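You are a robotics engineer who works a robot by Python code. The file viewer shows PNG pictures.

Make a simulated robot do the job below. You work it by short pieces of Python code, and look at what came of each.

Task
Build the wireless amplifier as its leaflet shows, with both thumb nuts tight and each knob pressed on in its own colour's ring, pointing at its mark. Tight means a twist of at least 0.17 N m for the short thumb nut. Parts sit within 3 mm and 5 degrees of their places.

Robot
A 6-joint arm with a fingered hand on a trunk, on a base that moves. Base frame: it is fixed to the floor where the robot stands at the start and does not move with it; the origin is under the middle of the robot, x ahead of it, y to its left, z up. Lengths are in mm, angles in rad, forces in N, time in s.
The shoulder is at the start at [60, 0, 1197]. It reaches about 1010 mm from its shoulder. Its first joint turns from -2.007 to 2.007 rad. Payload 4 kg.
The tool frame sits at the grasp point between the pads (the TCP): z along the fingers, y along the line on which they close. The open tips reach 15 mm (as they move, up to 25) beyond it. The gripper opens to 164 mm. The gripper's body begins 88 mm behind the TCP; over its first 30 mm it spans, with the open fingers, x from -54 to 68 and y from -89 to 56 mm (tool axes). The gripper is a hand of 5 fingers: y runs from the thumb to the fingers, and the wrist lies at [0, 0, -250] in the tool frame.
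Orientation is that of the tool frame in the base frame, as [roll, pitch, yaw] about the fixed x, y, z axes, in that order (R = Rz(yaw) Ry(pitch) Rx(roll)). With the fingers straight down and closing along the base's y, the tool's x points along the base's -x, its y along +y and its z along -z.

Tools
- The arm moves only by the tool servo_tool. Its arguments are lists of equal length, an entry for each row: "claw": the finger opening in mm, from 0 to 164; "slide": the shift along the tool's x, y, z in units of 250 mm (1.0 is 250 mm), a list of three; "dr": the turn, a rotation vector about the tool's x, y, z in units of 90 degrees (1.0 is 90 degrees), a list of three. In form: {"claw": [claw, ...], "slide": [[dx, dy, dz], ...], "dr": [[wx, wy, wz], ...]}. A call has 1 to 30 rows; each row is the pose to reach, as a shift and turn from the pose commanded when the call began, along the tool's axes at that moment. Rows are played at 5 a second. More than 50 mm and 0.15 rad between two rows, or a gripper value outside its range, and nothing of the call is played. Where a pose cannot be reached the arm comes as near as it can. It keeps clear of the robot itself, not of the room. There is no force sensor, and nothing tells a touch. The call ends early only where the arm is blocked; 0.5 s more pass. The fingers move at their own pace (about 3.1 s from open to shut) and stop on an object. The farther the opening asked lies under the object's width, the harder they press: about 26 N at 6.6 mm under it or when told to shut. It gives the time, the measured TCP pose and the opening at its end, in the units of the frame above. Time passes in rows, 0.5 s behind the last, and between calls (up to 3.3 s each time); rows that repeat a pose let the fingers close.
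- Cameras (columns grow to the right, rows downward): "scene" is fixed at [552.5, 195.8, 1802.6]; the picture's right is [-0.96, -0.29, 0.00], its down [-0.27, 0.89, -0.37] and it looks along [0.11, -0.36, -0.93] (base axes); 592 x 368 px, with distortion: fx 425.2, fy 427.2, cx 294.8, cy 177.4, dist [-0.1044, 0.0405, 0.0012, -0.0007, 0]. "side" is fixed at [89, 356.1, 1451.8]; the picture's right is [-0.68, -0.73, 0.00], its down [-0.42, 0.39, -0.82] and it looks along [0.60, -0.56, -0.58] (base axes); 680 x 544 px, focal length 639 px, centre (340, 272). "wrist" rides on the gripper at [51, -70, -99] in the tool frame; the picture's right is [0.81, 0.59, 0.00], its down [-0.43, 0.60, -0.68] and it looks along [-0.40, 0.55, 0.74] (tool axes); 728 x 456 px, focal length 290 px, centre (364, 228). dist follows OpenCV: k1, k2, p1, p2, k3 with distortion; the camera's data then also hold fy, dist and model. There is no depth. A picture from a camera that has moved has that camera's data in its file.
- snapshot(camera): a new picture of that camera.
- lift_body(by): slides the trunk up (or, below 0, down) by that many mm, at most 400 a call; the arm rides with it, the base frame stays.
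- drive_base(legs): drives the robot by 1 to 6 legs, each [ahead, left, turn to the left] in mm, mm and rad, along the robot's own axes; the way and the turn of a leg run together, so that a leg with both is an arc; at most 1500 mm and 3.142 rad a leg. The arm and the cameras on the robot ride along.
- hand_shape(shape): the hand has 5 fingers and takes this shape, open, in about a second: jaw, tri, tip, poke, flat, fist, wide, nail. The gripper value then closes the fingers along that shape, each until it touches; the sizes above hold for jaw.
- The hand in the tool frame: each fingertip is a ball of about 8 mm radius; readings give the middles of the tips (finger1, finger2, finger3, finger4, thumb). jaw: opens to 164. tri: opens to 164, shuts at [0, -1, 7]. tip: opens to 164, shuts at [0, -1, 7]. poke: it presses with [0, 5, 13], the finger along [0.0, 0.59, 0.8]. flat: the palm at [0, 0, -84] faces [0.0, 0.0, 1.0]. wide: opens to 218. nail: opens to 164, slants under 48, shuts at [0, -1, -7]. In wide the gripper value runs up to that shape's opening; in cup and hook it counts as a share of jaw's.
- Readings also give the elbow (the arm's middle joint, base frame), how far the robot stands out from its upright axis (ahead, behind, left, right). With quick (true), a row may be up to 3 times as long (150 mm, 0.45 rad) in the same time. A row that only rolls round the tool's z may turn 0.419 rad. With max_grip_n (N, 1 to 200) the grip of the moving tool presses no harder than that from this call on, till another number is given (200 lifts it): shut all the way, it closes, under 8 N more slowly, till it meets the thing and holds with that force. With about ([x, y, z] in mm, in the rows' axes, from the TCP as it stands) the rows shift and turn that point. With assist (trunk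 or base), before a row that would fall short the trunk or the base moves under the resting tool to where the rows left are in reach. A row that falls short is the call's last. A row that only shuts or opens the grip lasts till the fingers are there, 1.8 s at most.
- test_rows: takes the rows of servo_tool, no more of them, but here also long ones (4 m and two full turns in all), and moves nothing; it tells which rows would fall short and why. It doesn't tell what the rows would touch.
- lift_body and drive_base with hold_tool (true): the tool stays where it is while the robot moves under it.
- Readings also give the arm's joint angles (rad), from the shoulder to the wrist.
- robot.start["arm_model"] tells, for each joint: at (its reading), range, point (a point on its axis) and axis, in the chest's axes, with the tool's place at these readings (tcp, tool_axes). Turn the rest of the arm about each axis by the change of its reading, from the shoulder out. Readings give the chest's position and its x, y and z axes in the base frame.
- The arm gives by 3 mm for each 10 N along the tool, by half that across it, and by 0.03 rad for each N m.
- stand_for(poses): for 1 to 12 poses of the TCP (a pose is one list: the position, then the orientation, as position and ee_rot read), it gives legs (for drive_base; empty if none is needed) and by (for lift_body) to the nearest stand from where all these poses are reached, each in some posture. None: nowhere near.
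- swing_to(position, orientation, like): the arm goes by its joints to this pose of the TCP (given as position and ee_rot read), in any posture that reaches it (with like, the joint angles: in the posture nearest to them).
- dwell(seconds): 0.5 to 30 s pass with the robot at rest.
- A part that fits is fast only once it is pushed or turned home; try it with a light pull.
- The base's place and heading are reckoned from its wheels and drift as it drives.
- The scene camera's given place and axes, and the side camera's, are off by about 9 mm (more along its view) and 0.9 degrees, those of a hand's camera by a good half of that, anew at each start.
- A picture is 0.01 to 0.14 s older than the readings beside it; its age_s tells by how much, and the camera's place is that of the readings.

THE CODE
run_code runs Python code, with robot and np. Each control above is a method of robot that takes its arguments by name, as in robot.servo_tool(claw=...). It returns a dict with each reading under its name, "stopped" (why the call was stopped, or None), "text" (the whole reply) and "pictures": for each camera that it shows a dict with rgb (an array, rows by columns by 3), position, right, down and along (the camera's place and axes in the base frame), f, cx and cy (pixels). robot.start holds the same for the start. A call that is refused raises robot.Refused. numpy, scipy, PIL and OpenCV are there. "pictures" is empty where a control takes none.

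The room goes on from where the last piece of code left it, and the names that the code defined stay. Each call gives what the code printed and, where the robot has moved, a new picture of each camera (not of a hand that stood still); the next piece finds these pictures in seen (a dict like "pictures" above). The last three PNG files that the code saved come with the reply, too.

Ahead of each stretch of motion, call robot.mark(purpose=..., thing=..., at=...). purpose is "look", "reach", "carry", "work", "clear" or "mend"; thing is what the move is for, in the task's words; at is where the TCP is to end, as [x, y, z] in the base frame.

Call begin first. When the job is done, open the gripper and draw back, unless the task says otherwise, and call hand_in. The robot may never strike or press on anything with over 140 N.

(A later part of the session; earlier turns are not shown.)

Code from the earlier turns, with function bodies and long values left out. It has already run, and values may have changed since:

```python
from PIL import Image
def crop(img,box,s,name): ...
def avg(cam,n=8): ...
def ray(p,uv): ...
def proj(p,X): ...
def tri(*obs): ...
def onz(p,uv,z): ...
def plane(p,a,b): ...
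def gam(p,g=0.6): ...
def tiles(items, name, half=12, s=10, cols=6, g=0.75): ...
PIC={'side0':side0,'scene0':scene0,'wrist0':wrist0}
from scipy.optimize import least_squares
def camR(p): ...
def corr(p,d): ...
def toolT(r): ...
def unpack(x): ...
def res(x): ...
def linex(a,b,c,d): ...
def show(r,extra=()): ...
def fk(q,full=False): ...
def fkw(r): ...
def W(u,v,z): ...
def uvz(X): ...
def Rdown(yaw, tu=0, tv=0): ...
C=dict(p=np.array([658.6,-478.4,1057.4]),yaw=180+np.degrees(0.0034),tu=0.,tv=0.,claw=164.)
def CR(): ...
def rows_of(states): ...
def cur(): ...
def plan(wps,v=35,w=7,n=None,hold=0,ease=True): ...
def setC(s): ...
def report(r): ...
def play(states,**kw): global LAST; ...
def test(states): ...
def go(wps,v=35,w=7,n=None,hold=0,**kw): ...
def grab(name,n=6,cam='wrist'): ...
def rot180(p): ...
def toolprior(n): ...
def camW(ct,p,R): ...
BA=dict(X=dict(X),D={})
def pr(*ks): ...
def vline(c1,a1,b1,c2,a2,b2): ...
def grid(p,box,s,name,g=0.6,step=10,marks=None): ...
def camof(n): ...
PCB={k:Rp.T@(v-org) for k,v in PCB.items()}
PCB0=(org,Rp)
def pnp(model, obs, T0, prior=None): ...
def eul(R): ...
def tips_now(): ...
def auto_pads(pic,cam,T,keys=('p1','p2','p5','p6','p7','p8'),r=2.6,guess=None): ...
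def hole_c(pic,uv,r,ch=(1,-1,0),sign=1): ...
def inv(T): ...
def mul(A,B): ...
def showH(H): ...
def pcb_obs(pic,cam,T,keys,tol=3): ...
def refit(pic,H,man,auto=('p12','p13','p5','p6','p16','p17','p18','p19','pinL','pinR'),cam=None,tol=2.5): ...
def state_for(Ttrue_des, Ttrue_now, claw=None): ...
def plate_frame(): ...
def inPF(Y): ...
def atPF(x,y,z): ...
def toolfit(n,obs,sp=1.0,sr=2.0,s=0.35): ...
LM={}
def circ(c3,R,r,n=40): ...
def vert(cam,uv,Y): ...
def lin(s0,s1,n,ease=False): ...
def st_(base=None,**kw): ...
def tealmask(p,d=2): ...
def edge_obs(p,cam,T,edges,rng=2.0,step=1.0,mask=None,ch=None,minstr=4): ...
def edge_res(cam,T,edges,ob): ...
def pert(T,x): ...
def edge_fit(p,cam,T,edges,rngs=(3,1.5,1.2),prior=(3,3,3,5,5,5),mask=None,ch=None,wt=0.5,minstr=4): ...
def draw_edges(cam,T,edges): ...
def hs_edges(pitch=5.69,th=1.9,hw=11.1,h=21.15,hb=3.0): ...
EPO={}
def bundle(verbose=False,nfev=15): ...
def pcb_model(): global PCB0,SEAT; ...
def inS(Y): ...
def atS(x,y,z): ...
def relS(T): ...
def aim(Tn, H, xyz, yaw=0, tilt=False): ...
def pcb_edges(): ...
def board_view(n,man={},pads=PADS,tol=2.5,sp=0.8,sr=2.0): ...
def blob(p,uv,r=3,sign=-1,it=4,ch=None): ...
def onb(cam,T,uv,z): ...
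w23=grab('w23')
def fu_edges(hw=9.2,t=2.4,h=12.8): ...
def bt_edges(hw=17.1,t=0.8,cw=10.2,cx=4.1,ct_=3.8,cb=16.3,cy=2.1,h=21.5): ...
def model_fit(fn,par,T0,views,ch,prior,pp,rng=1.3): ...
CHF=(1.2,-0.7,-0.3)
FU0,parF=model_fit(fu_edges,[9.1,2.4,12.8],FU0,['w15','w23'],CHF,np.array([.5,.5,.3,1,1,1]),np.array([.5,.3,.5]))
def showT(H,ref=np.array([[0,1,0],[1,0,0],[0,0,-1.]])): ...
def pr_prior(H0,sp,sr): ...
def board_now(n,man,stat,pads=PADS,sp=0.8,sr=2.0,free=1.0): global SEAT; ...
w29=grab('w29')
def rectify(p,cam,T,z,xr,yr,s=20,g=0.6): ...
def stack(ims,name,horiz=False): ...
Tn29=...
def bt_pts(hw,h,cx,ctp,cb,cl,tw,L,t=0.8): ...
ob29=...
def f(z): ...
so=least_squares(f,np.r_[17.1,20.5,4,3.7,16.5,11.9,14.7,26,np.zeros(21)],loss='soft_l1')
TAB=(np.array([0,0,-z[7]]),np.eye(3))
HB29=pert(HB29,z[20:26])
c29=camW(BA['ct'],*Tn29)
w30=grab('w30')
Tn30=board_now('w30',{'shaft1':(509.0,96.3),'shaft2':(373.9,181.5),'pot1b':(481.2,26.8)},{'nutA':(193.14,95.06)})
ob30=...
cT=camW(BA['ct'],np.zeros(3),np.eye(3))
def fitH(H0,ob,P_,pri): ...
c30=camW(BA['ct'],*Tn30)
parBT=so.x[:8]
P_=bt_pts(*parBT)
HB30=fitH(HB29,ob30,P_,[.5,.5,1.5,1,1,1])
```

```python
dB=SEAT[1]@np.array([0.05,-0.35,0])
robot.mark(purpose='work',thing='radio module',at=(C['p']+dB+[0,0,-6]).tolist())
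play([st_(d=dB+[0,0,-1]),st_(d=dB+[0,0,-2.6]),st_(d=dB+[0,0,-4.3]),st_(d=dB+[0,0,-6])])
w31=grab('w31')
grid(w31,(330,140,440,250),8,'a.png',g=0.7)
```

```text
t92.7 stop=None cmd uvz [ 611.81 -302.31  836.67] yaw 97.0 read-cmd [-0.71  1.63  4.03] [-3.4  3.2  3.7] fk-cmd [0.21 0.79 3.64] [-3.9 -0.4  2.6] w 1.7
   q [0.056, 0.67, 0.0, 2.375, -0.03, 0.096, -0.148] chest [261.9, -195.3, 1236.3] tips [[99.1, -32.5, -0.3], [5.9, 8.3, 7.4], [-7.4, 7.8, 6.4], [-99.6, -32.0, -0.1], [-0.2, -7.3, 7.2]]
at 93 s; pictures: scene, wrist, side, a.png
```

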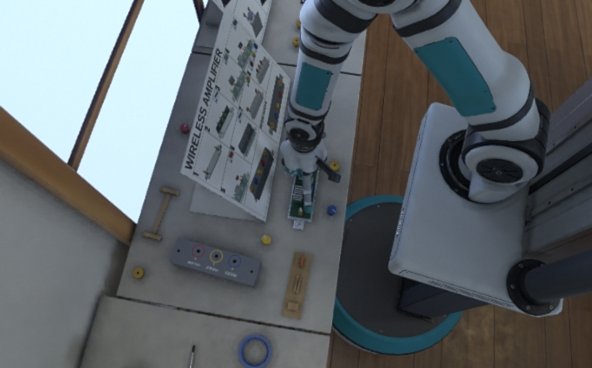

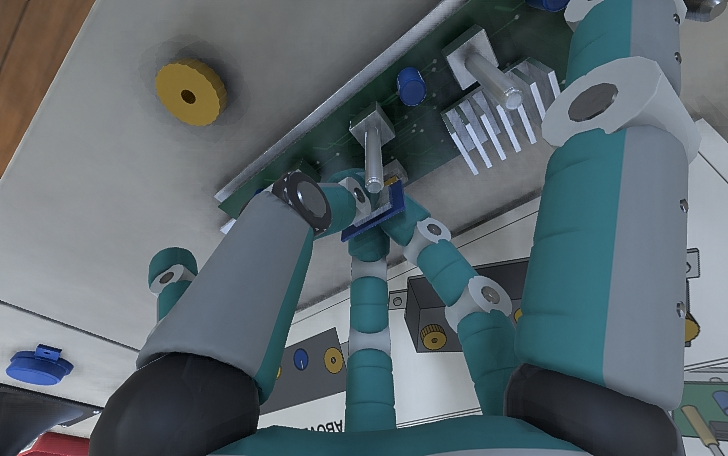

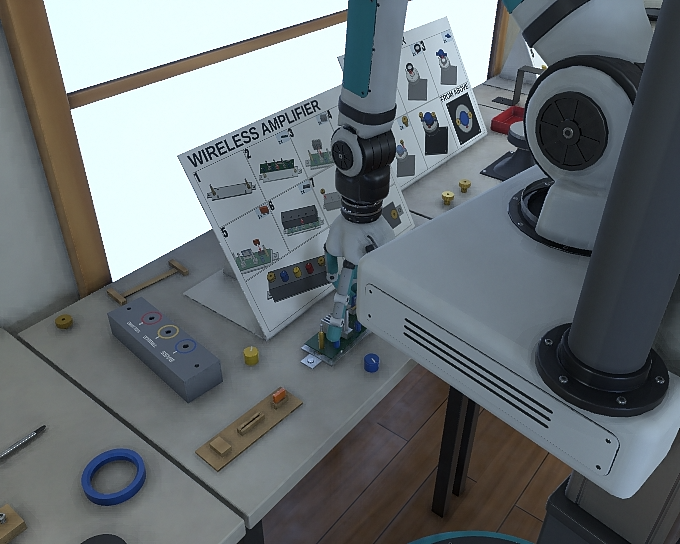

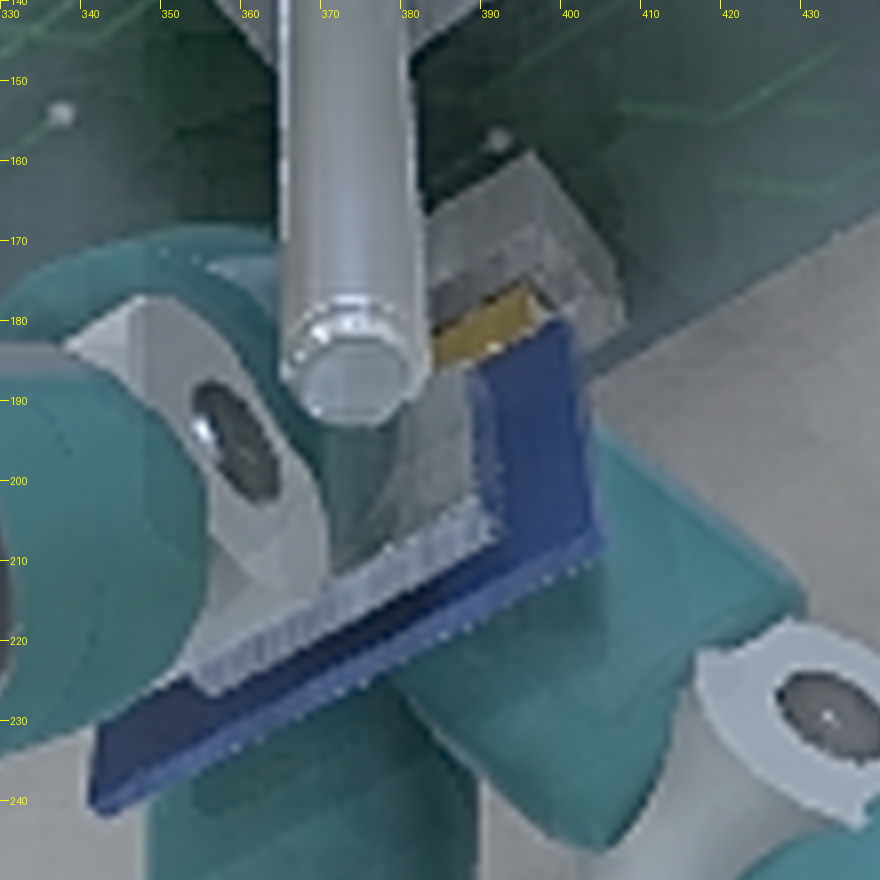

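```python
grid(w31,(440,10,540,115),8,'b.png',g=0.7)
nb=blob(w31,(189,97),6,-1); print(nb)
Tn31=board_now('w31',{'shaft2':(374.3,187.4)},{'nutA':nb})
ob31={'TLF':(405.6,209.3),'TRF':(343.4,242.3),'TRN':(341.0,240.0),'BLN':(400.5,179.3),'cLN':(388.8,202.0),'cLF':(392.3,206.8)}
HB31=fitH(HB30,ob31,P_,[.5,.5,1.5,1,1,1]); showT(HB31)
print(relS(mul(mul(Tn31,HB31),TAB)))
c31=camW(BA['ct'],*Tn31)
stack([rectify(w31,c31,SEAT,7.6,(4,22),(-22,4),s=24),rectify(w30,c30,SEAT,7.6,(4,22),(-22,4),s=24)],'a.png')
```

```text
(188.78, 97.09)
{'p1': (-0.8, 0.3), 'p2': (-0.3, -0.1), 'p7': (0.6, -0.3), 'p10': (-0.4, -0.1), 'p11': (0.9, -0.8), 'p12': (-0.5, 0.8), 'p13': (-0.7, 1.1), 'p14': (0.1, -0.2), 'p16': (0.3, 0.5), 'p18': (0.7, -0.4), 'shaft2': (0.0, -1.3), 'nutA': (0.1, -0.2)}
true-cmd [-0.9   1.61  2.8 ] [-3.   0.3  3.1] board in plate [-0.03 -0.27  0.91] -0.0858454699664325
[-0.19  0.13 -0.4   0.21 -0.72  0.59] [-1.2 -0.8 -0.7 -0.5 -0.   0.5 -0.3 -0.4  0.8  1.4  1.3 -0.4 -0.4  0.3 -0.3  0.2 -0.7  0.6]
in tool [-1.14  2.68 -2.36] [ 1.42 -1.47  1.3 ]
(array([ 14.92, -19.85,   4.73]), array([ 1.26, -1.41, -0.11]))
at 93 s; pictures: b.png, a.png
```

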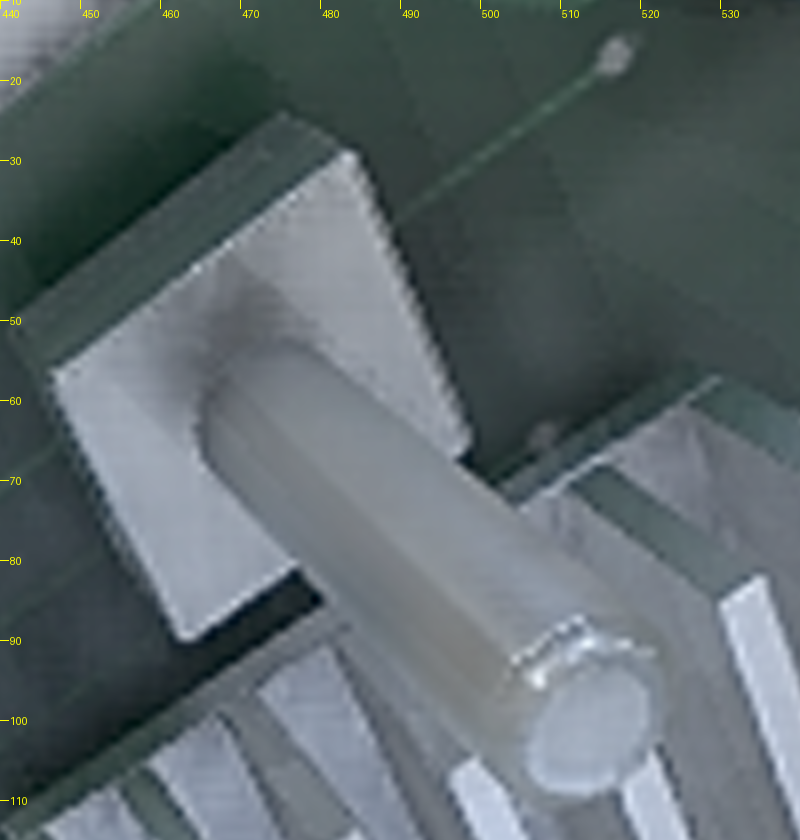

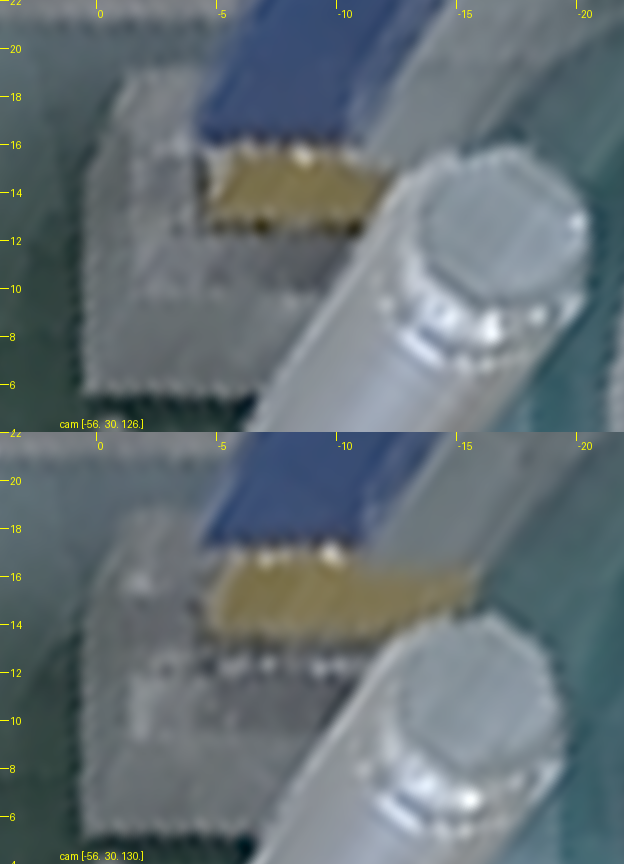

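```python
robot.mark(purpose='work',thing='radio module',at=(C['p']+[0,0,-4.5]).tolist())
dB=SEAT[1]@np.array([-0.2,-0.1,0])
play([st_(d=dB*.5+[0,0,-1.5]),st_(d=dB+[0,0,-3]),st_(d=dB+[0,0,-4.5])])
w32=grab('w32')
grid(w32,(330,140,440,250),8,'a.png',g=0.7)
```

```text
t93.4 stop=None cmd uvz [ 611.62 -302.41  832.17] yaw 97.0 read-cmd [0.29 1.72 2.33] [-3.4  3.2  3.7] fk-cmd [-0.22  1.03  3.88] [-3.6  1.5  2.6] w 1.4
   q [0.056, 0.684, 0.0, 2.37, -0.031, 0.089, -0.147] chest [261.8, -195.3, 1236.2] tips [[99.1, -32.5, -0.3], [5.9, 8.3, 7.4], [-7.4, 7.8, 6.4], [-99.6, -32.0, -0.1], [-0.2, -7.3, 7.2]]
at 93 s; pictures: scene, wrist, side, a.png
```

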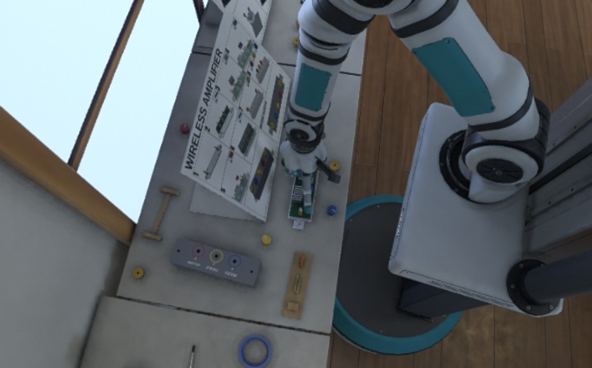

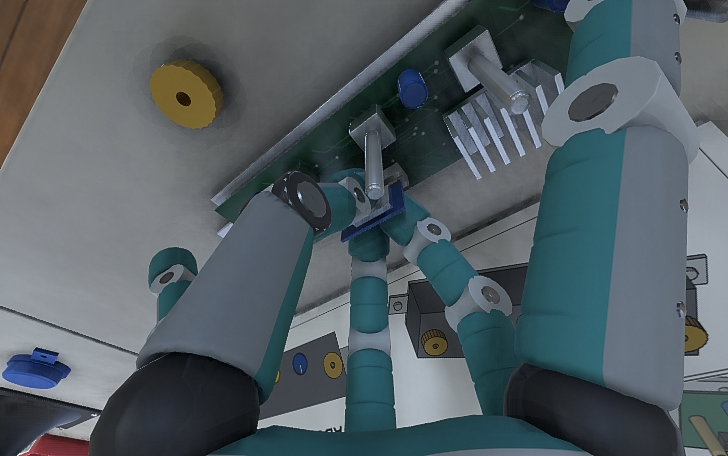

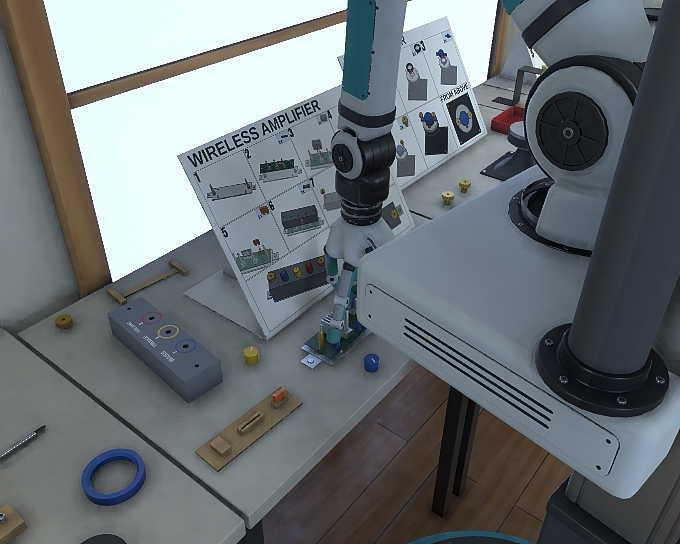

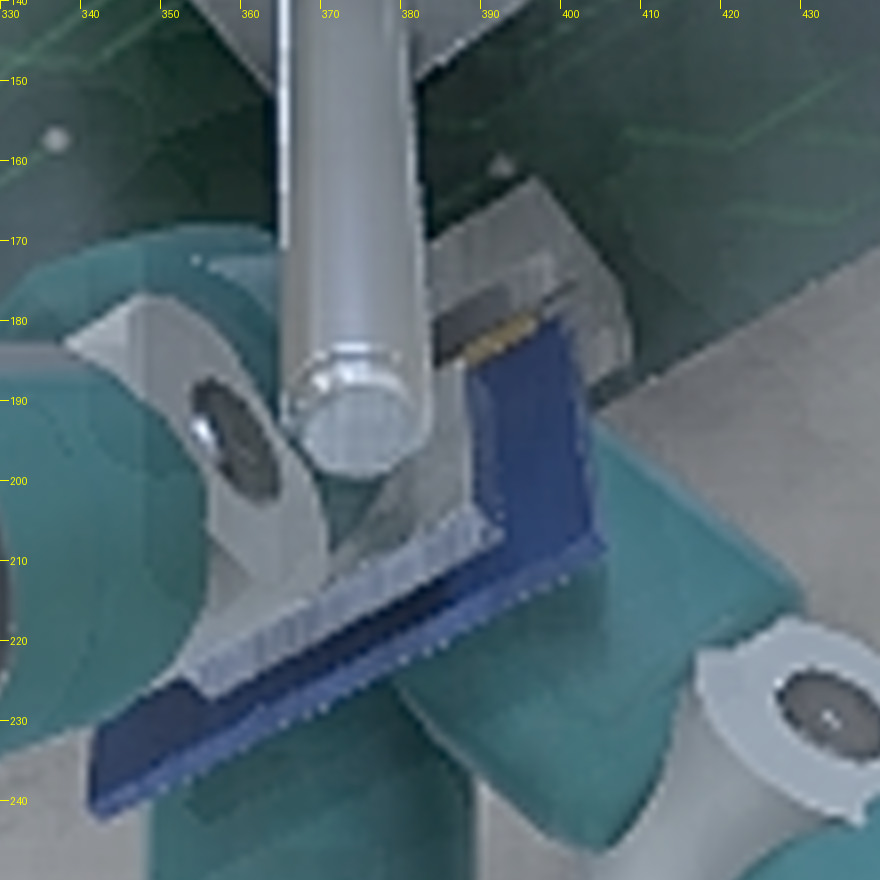

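```python
nb=blob(w32,(183.5,99),6,-1); print(nb)
Tn32=board_now('w32',{'shaft2':(374.6,193.8)},{'nutA':nb})
ob32={'TLF':(405.6,209.0),'TRF':(343.3,242.6),'TRN':(341.0,240.2),'BLN':(400.3,179.6),'cLN':(388.8,202.5),'cLF':(392.3,207.0)}
HB32=fitH(HB31,ob32,P_,[.5,.5,1.5,1,1,1]); showT(HB32)
print(relS(mul(mul(Tn32,HB32),TAB)))
c32=camW(BA['ct'],*Tn32)
stack([rectify(w32,c32,SEAT,7.6,(4,22),(-22,4),s=24),rectify(w31,c31,SEAT,7.6,(4,22),(-22,4),s=24)],'a.png')
```

```text
(183.87, 99.23)
{'p1': (-0.2, 0.8), 'p7': (0.2, -0.2), 'p10': (-0.3, 0.0), 'p11': (0.8, -1.3), 'p12': (-0.3, 0.4), 'p13': (-0.8, 1.7), 'p16': (1.1, -0.1), 'shaft2': (-0.5, -2.1), 'nutA': (0.0, -0.1)}
true-cmd [-0.31  1.46  3.33] [-2.7  1.   3.4] board in plate [-0.02 -0.32  0.91] -0.10927579929623266
[-0.07  0.09  0.02 -0.31 -0.29  0.03] [-1.4  0.4 -0.3 -0.5 -0.   0.8 -0.  -0.3  0.6  0.1  1.2 -0.6 -0.1  0.2  0.  -0.3 -0.3  0. ]
in tool [-1.21  2.77 -2.34] [ 1.11 -1.76  1.32]
(array([ 15.52, -20.25,   0.74]), array([ 0.97, -1.67, -0.05]))
at 93 s; pictures: a.png
```

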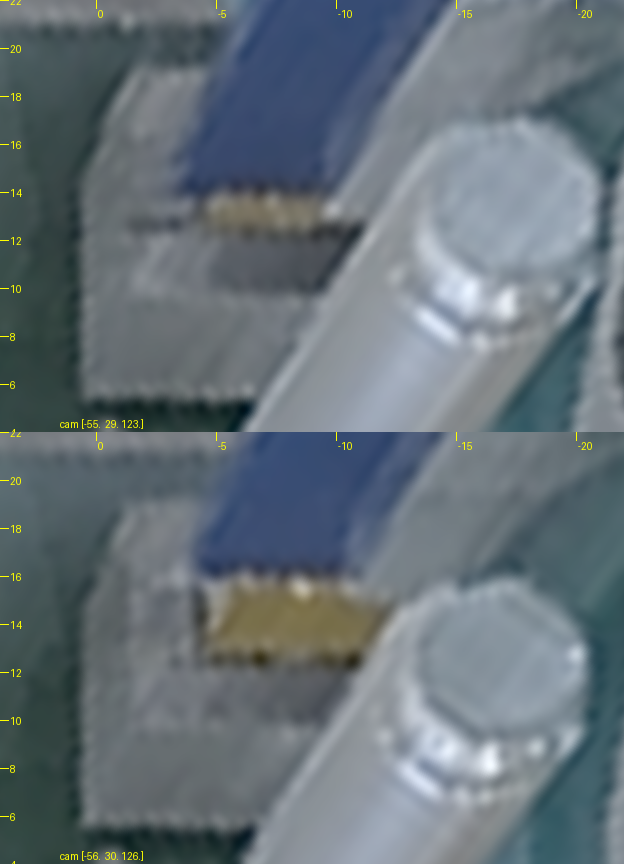

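```python
robot.mark(purpose='work',thing='radio module',at=(C['p']+[0,0,-3]).tolist())
dB=SEAT[1]@np.array([-0.4,0,0])
play([st_(d=dB*.5+[0,0,-1.5]),st_(d=dB+[0,0,-3])])
w33=grab('w33')
nb=blob(w33,(183.5,99),6,-1); print(nb)
grid(w33,(330,140,440,250),8,'a.png',g=0.7)
```

```text
t94.0 stop=None cmd uvz [ 611.22 -302.42  829.17] yaw 97.0 read-cmd [0.61 1.84 4.83] [-2.9 -1.   2.7] fk-cmd [-0.64  2.29  7.88] [-2.8 -1.9  4.7] w 1.9
   q [0.056, 0.686, 0.0, 2.37, -0.021, 0.084, -0.159] chest [260.2, -194.4, 1237.7] tips [[99.1, -32.5, -0.3], [5.0, 7.9, 6.1], [-7.4, 7.8, 6.4], [-99.6, -32.0, -0.1], [0.5, -8.0, 6.6]]
(182.94, 100.26)
at 94 s; pictures: scene, wrist, side, a.png
```

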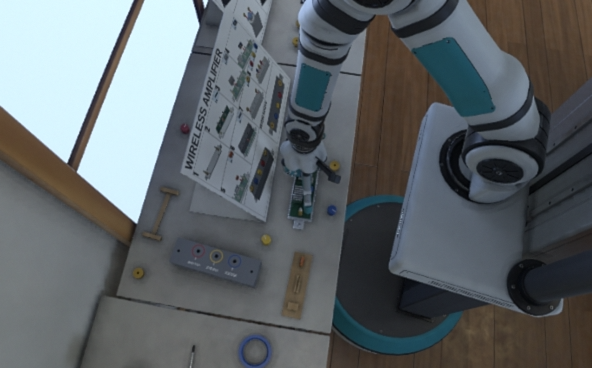

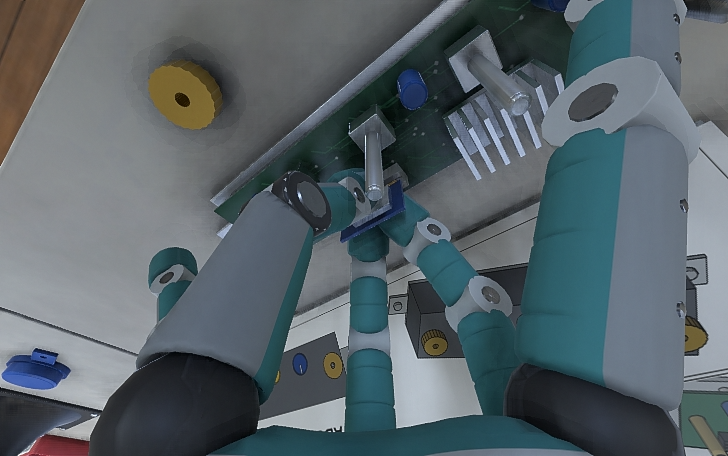

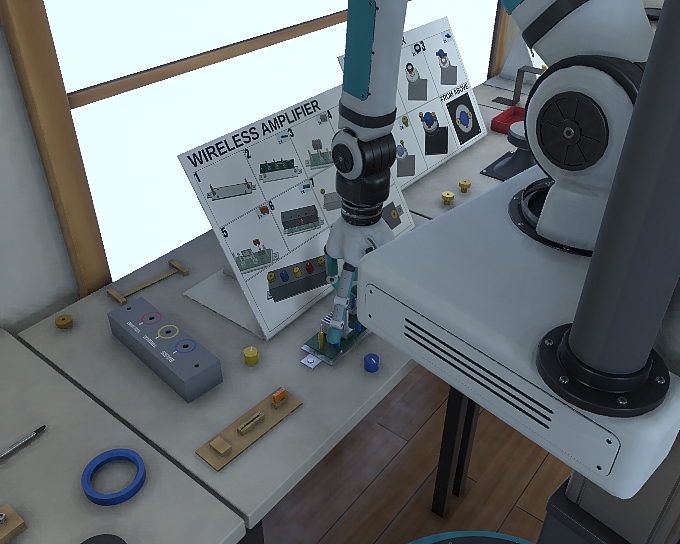

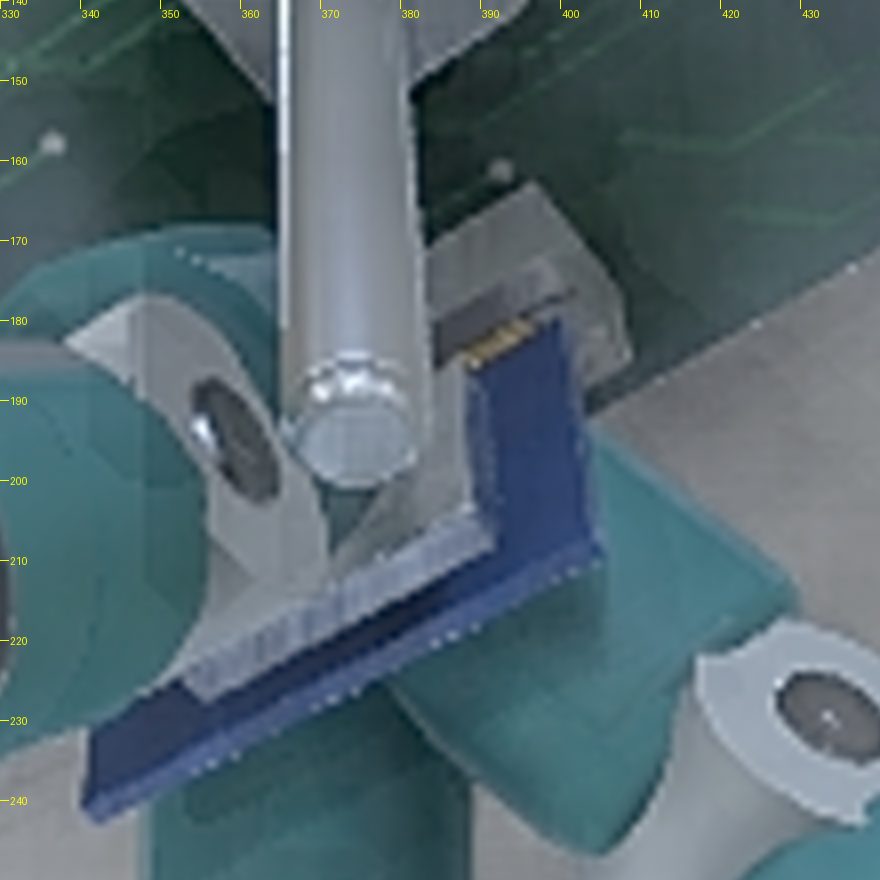

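```python
robot.mark(purpose='work',thing='radio module',at=(C['p']+[0,0,8.5]).tolist())
play([st_(d=[0,0,3]),st_(d=[0,0,6]),st_(d=[0,0,7.5]),st_(d=[0,0,8.5])])
w34=grab('w34')
grid(w34,(330,140,440,250),8,'a.png',g=0.7)
```

```text
t95.3 stop=None cmd uvz [ 611.22 -302.42  837.67] yaw 97.0 read-cmd [-0.68  0.61 -0.97] [-2.4  3.3  3.7] fk-cmd [-1.24  1.17  0.66] [-3.6  4.1  1.7] w 1.0
   q [0.058, 0.677, 0.0, 2.375, -0.031, 0.093, -0.148] chest [262.1, -194.8, 1236.8] tips [[99.1, -32.5, -0.3], [6.1, 7.1, 7.5], [-6.1, 6.7, 6.6], [-99.6, -32.0, -0.1], [0.5, -8.0, 6.6]]
at 95 s; pictures: scene, wrist, side, a.png
```

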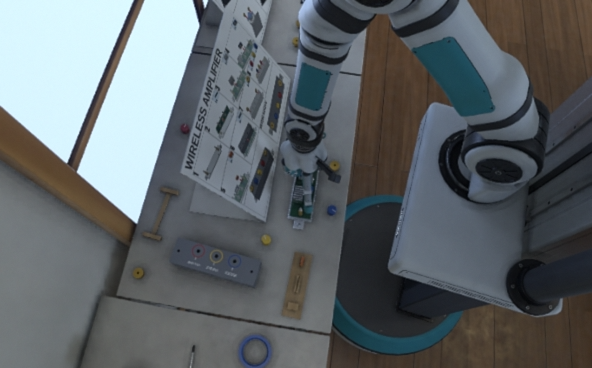

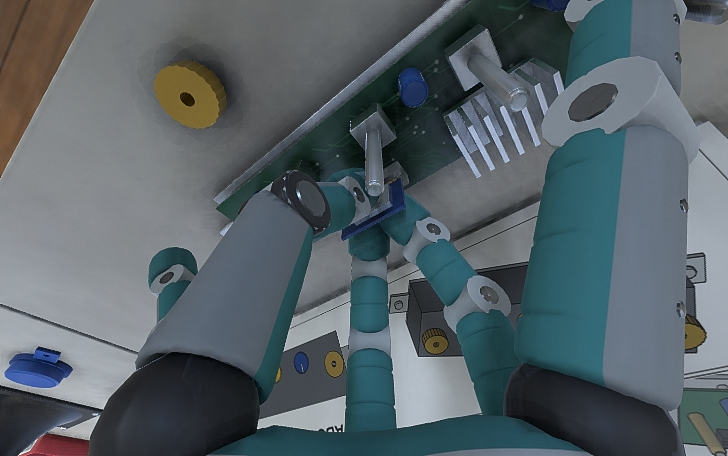

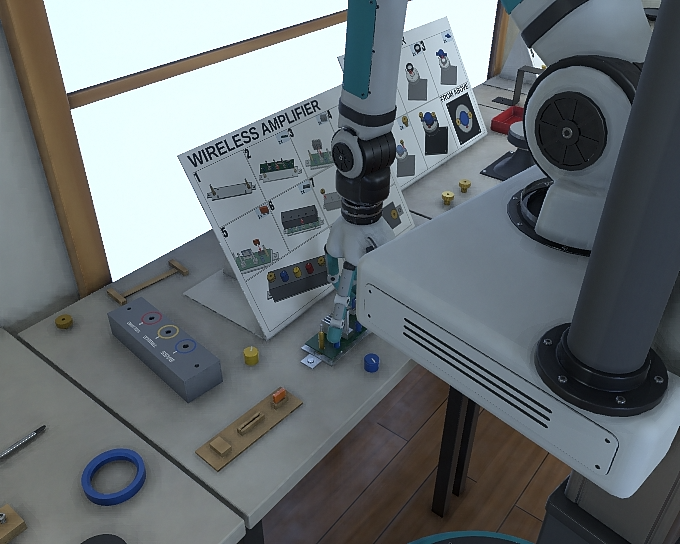

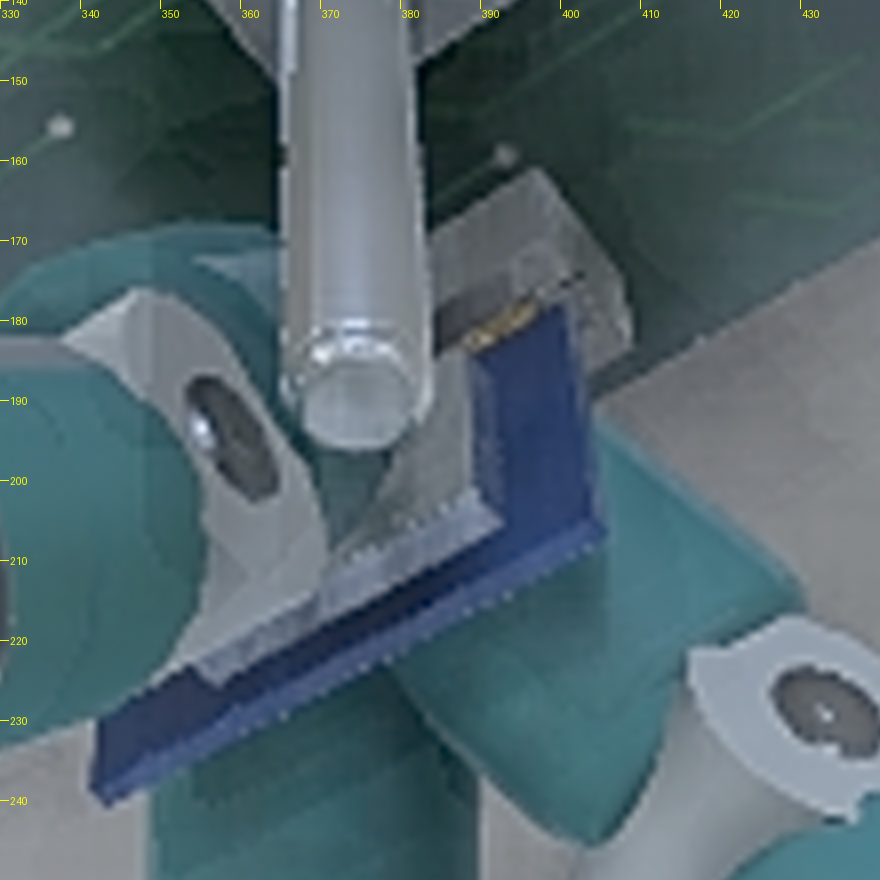

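```python
print(parF, FU0[0], uvz(FU0[0]), eul(FU0[1]), CHF)
print(list(BA['cams'].keys())); print({k:PIC[k]['rgb'].shape for k in PIC}.keys())
```

```text
[ 9.15  2.29 12.96] [578.     1.82 823.37] [572.63 -78.64 823.37] [-0.25 -0.04 -2.15] (1.2, -0.7, -0.3)
['side0', 'scene0', 'wrist0', 'wrist1', 'w2', 'w3', 'w4', 'w5', 'side5', 'w7', 'w8', 'w11', 'w12', 'w15', 'w16', 'w18', 'w23']
dict_keys(['side0', 'scene0', 'wrist0', 'wrist1', 'w2', 'side2', 'w3', 'w4', 'w5', 'side5', 'w6', 'side6', 'scene6', 'w7', 'side7', 'w8', 'side8', 'w9', 'w10', 'w11', 'w12', 'side12', 'w13', 'side13', 'w14', 'side14', 'w15', 'w16', 'side16', 'w17', 'w18', 'w19', 'w20', 'w21', 'w22', 'w23', 'w24', 'w25', 'w26', 'w27', 'w28', 'w29', 'w30', 'w31', 'w32', 'w33', 'w34'])
at 95 s; pictures: none, as the robot has not moved
```

```python
print(EPO)
def boardT(n):
    e=EPO.get((n,'pcb'))
    return mul(BA['T'][e],PCB0) if e else PCB0
ims=[]
for n in ['w4','w5','w18']:
    ims.append(rectify(PIC[n],BA['cams'][n],boardT(n),7.6,(0,30),(-90,-36),s=13,g=0.45))
stack(ims,'a.png')
ims=[]
for n in ['w7','w8','w12']:
    ims.append(rectify(PIC[n],BA['cams'][n],boardT(n),7.6,(0,30),(-90,-36),s=13,g=0.45))
stack(ims,'b.png')
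Image.fromarray(gam(w23,0.7)).resize((1456,912),Image.BICUBIC).save('c.png')
```

```text
{('w7', 'pcb'): 'pcb7', ('w8', 'pcb'): 'pcb7', ('w18', 'pcb'): 'pcbS'}
at 95 s; pictures: a.png, b.png, c.png
```

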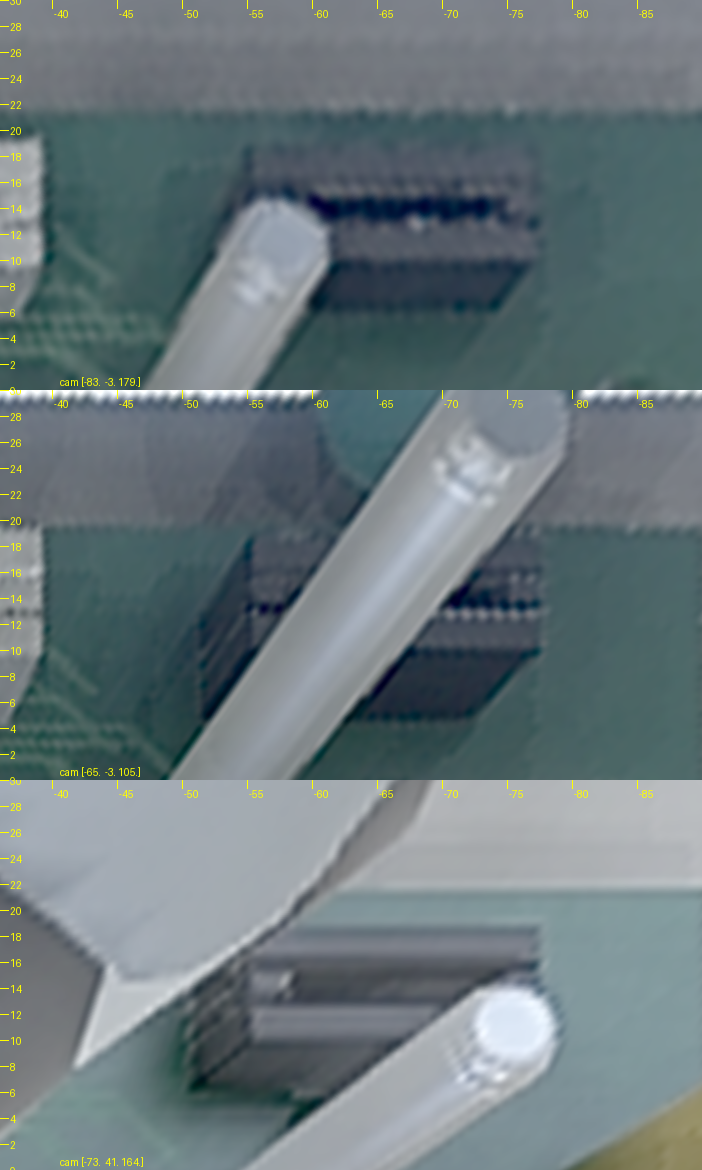

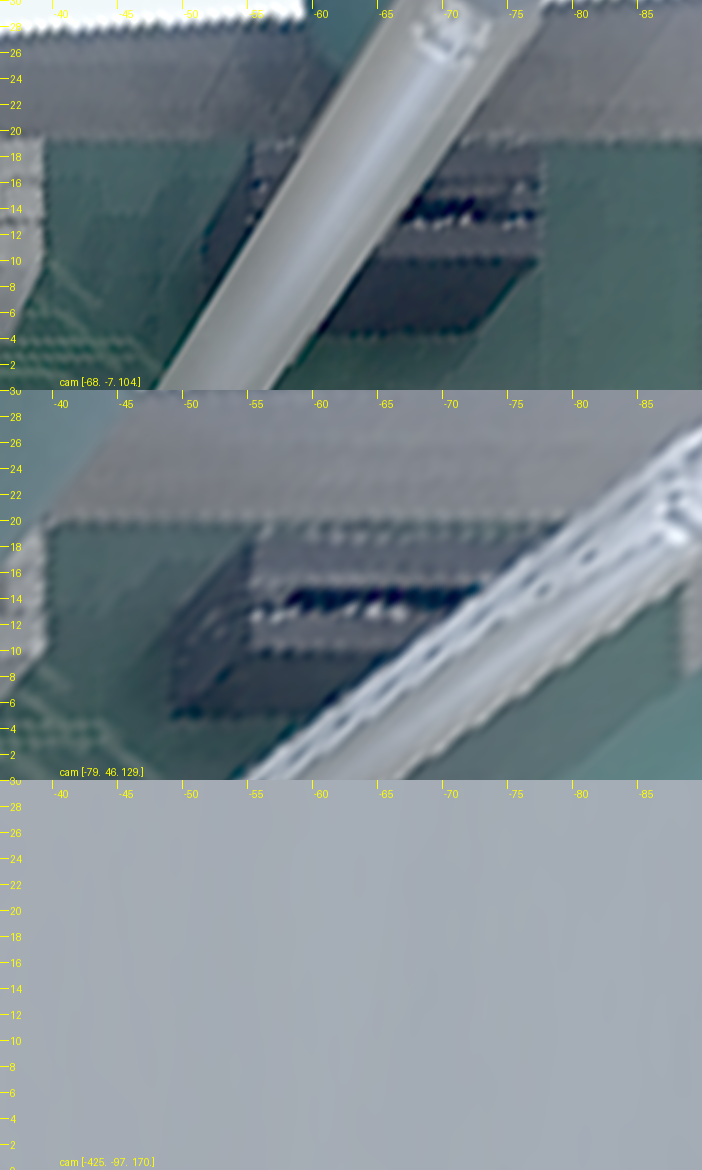

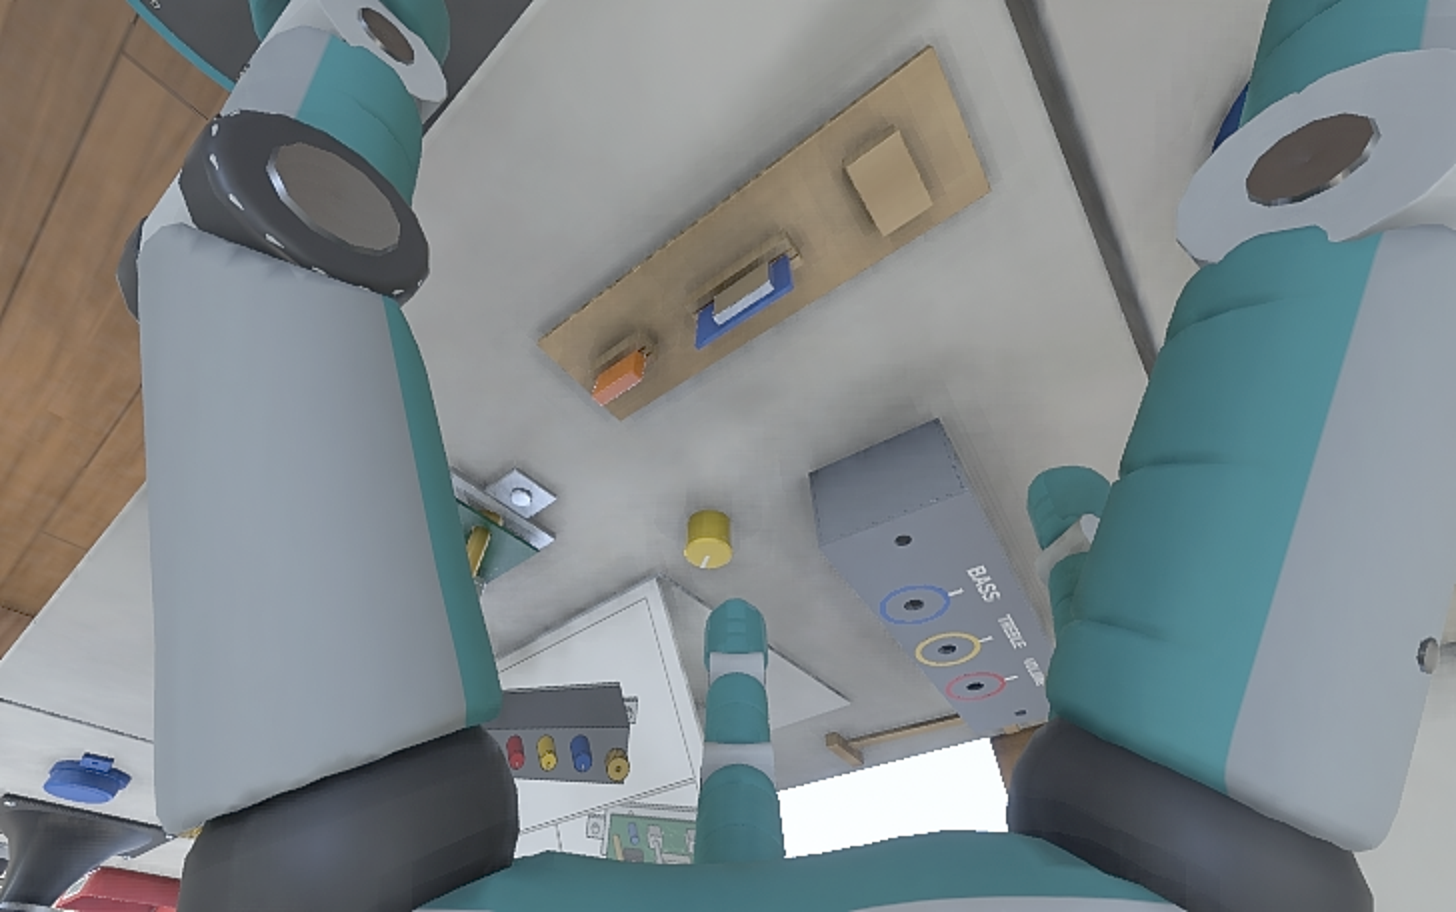

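```python
robot.mark(purpose='clear',thing='radio module',at=(C['p']+[0,0,45]).tolist())
rows=[st_(d=[0,0,-1.0],claw=8),st_(d=[0,0,-1.5],claw=16),st_(d=[0,0,-1.5],claw=18),st_(d=[0,0,3],claw=18),st_(d=[0,0,14],claw=20),st_(d=[0,0,30],claw=20),st_(d=[0,0,46],claw=20)]
play(rows)
w35=grab('w35')
robot.mark(purpose='reach',thing='fuse',at=W(572.6,-79.5,852).tolist())
go([dict(p=W(600,-240,893),claw=22),dict(p=W(578,-120,886),yaw=98),dict(p=W(572.6,-79.5,852),yaw=98.5,claw=24)],v=38)
w36=grab('w36')
Image.fromarray(gam(w35,0.7)).resize((1456,912),Image.BICUBIC).save('a.png')
Image.fromarray(gam(w36,0.7)).resize((1456,912),Image.BICUBIC).save('b.png')
```

```text
t98.2 stop=None cmd uvz [ 611.22 -302.42  883.67] yaw 97.0 read-cmd [-0.11  0.33 -0.77] [-2.2  1.3  3.7] fk-cmd [-0.69  1.09  1.51] [-3.6  1.8  0.5] w 17.9
   q [0.058, 0.52, 0.0, 2.424, -0.014, 0.199, -0.164] chest [261.7, -194.8, 1236.9] tips [[113.5, -36.7, -10.6], [11.2, 14.5, 7.5], [-10.1, 13.9, 7.6], [-109.0, -34.8, -6.8], [0.1, -18.7, 7.2]]
t100.4 stop=None cmd uvz [572.6 -79.5 852. ] yaw 98.5 read-cmd [0.26 1.82 0.5 ] [-0.8 -1.7 -3.1] fk-cmd [-2.4   1.4   0.27] [-2.1 -1.9 -4.2] w 21.2
   q [-0.653, 0.625, 0.0, 2.405, -0.012, 0.11, 0.524] chest [261.0, -193.7, 1236.5] tips [[113.5, -36.7, -10.6], [10.3, 14.2, 6.8], [-11.6, 15.6, 6.9], [-109.0, -34.8, -6.8], [0.1, -20.2, 6.5]]
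at 100 s; pictures: scene, wrist, side, a.png, b.png
```

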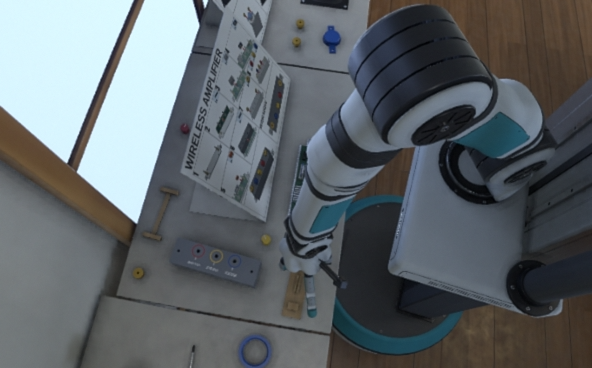

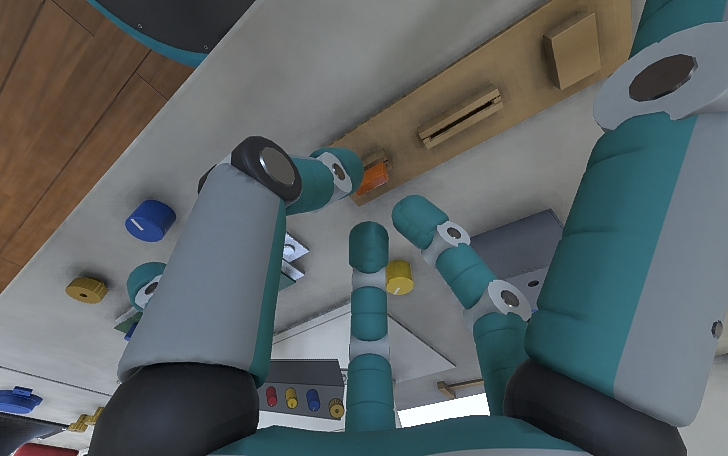

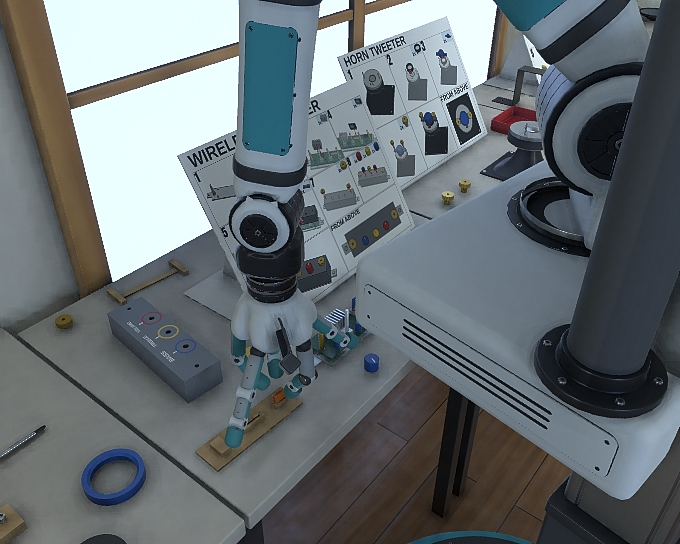

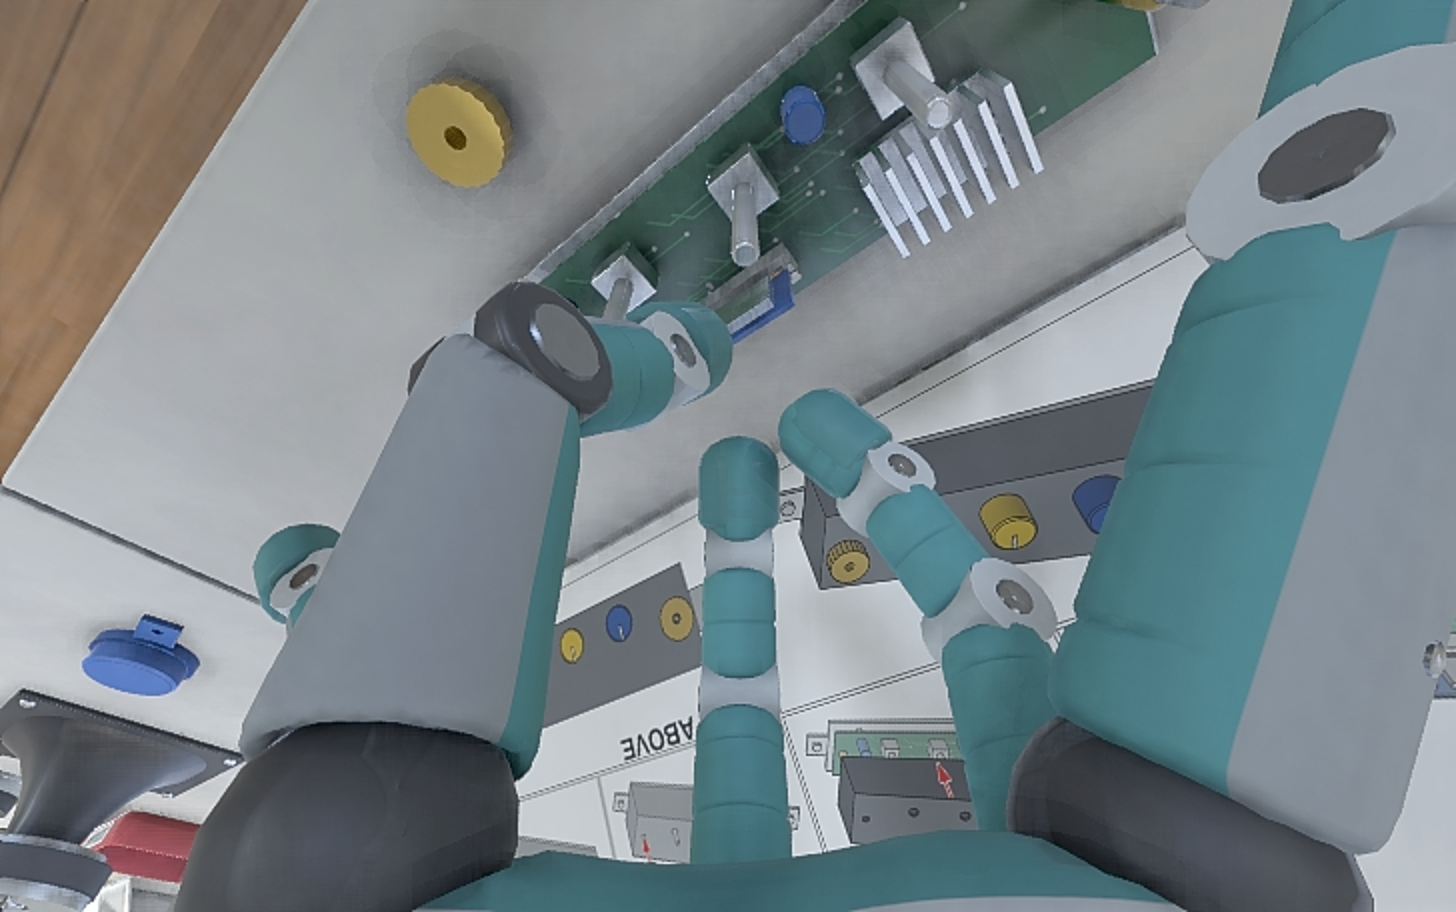

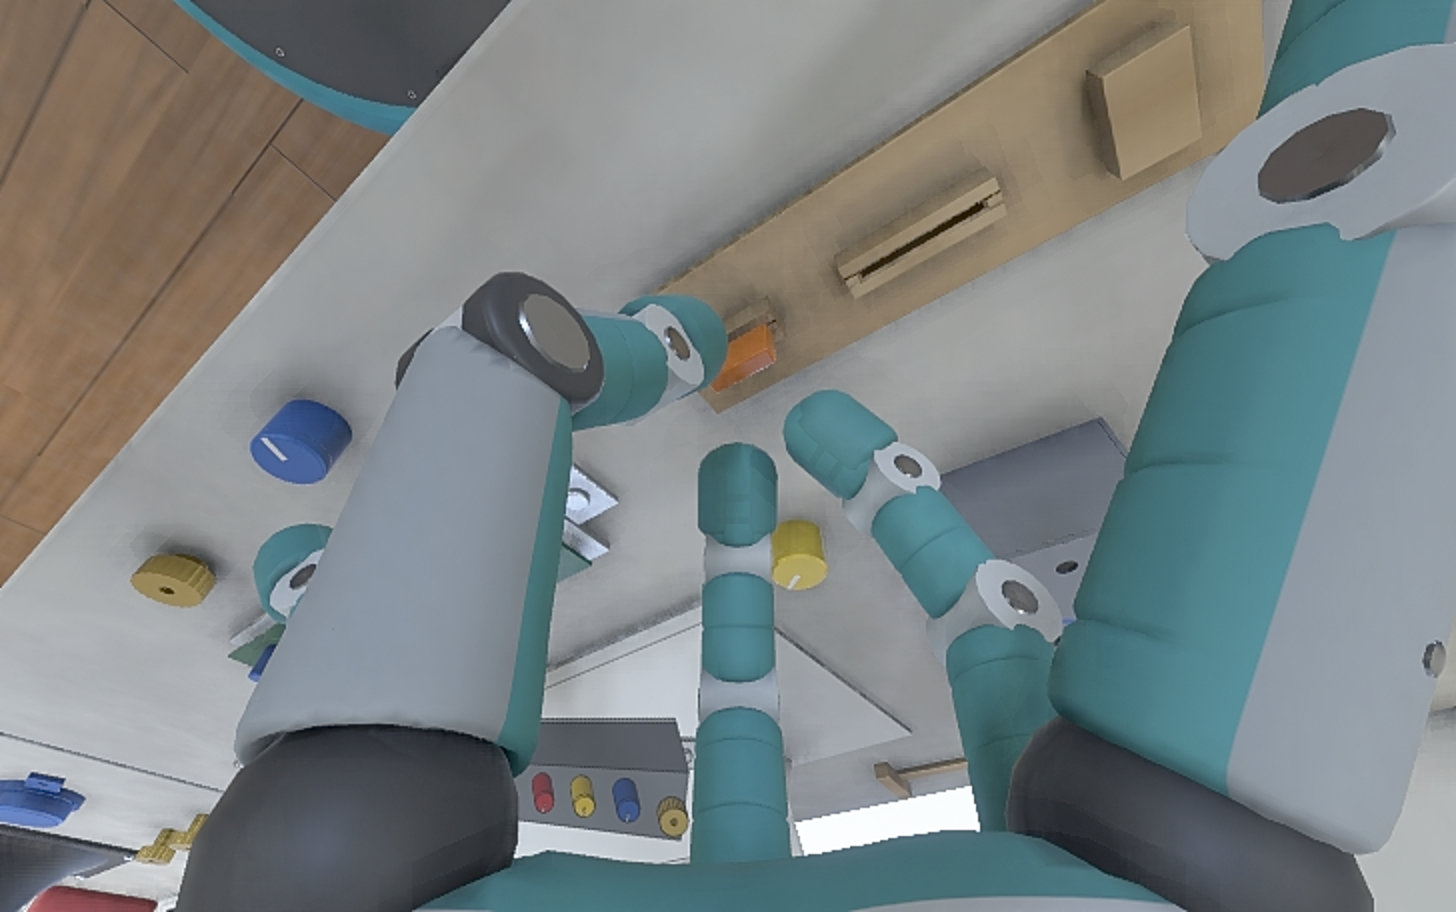

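```python
c36=camof('w36')
EF=fu_edges(*parF)
def boxe(hw,t,h): 
    P=lambda sx,sy,z:(sx*t,sy*hw,z)
    E=[]
    for z in (0,-h): E+=[(P(1,1,z),P(1,-1,z)),(P(1,-1,z),P(-1,-1,z)),(P(-1,-1,z),P(-1,1,z)),(P(-1,1,z),P(1,1,z))]
    E+=[(P(sx,sy,0),P(sx,sy,-h)) for sx in(1,-1) for sy in (1,-1)]
    return E
grid(w36,(345,135,405,205),12,'a.png',g=0.7,marks=draw_edges(c36,FU0,boxe(*parF)))
grid(w36,(345,135,405,205),12,'b.png',g=0.7)
print(blob(w36,(83.5,295.5),3,-1),proj(c36,BA['X']['nutA']),blob(w36,(533.5,283.5),5,-1),proj(c36,BA['X']['cov_h2']), proj(c36,BA['X']['covBb']), proj(c36,BA['X']['footL']))
```

```text
(83.97, 295.53) [ 83.18 295.19] (533.85, 283.75) [534.22 282.49] [585.77 254.08] [456.72 367.42]
at 100 s; pictures: a.png, b.png
```

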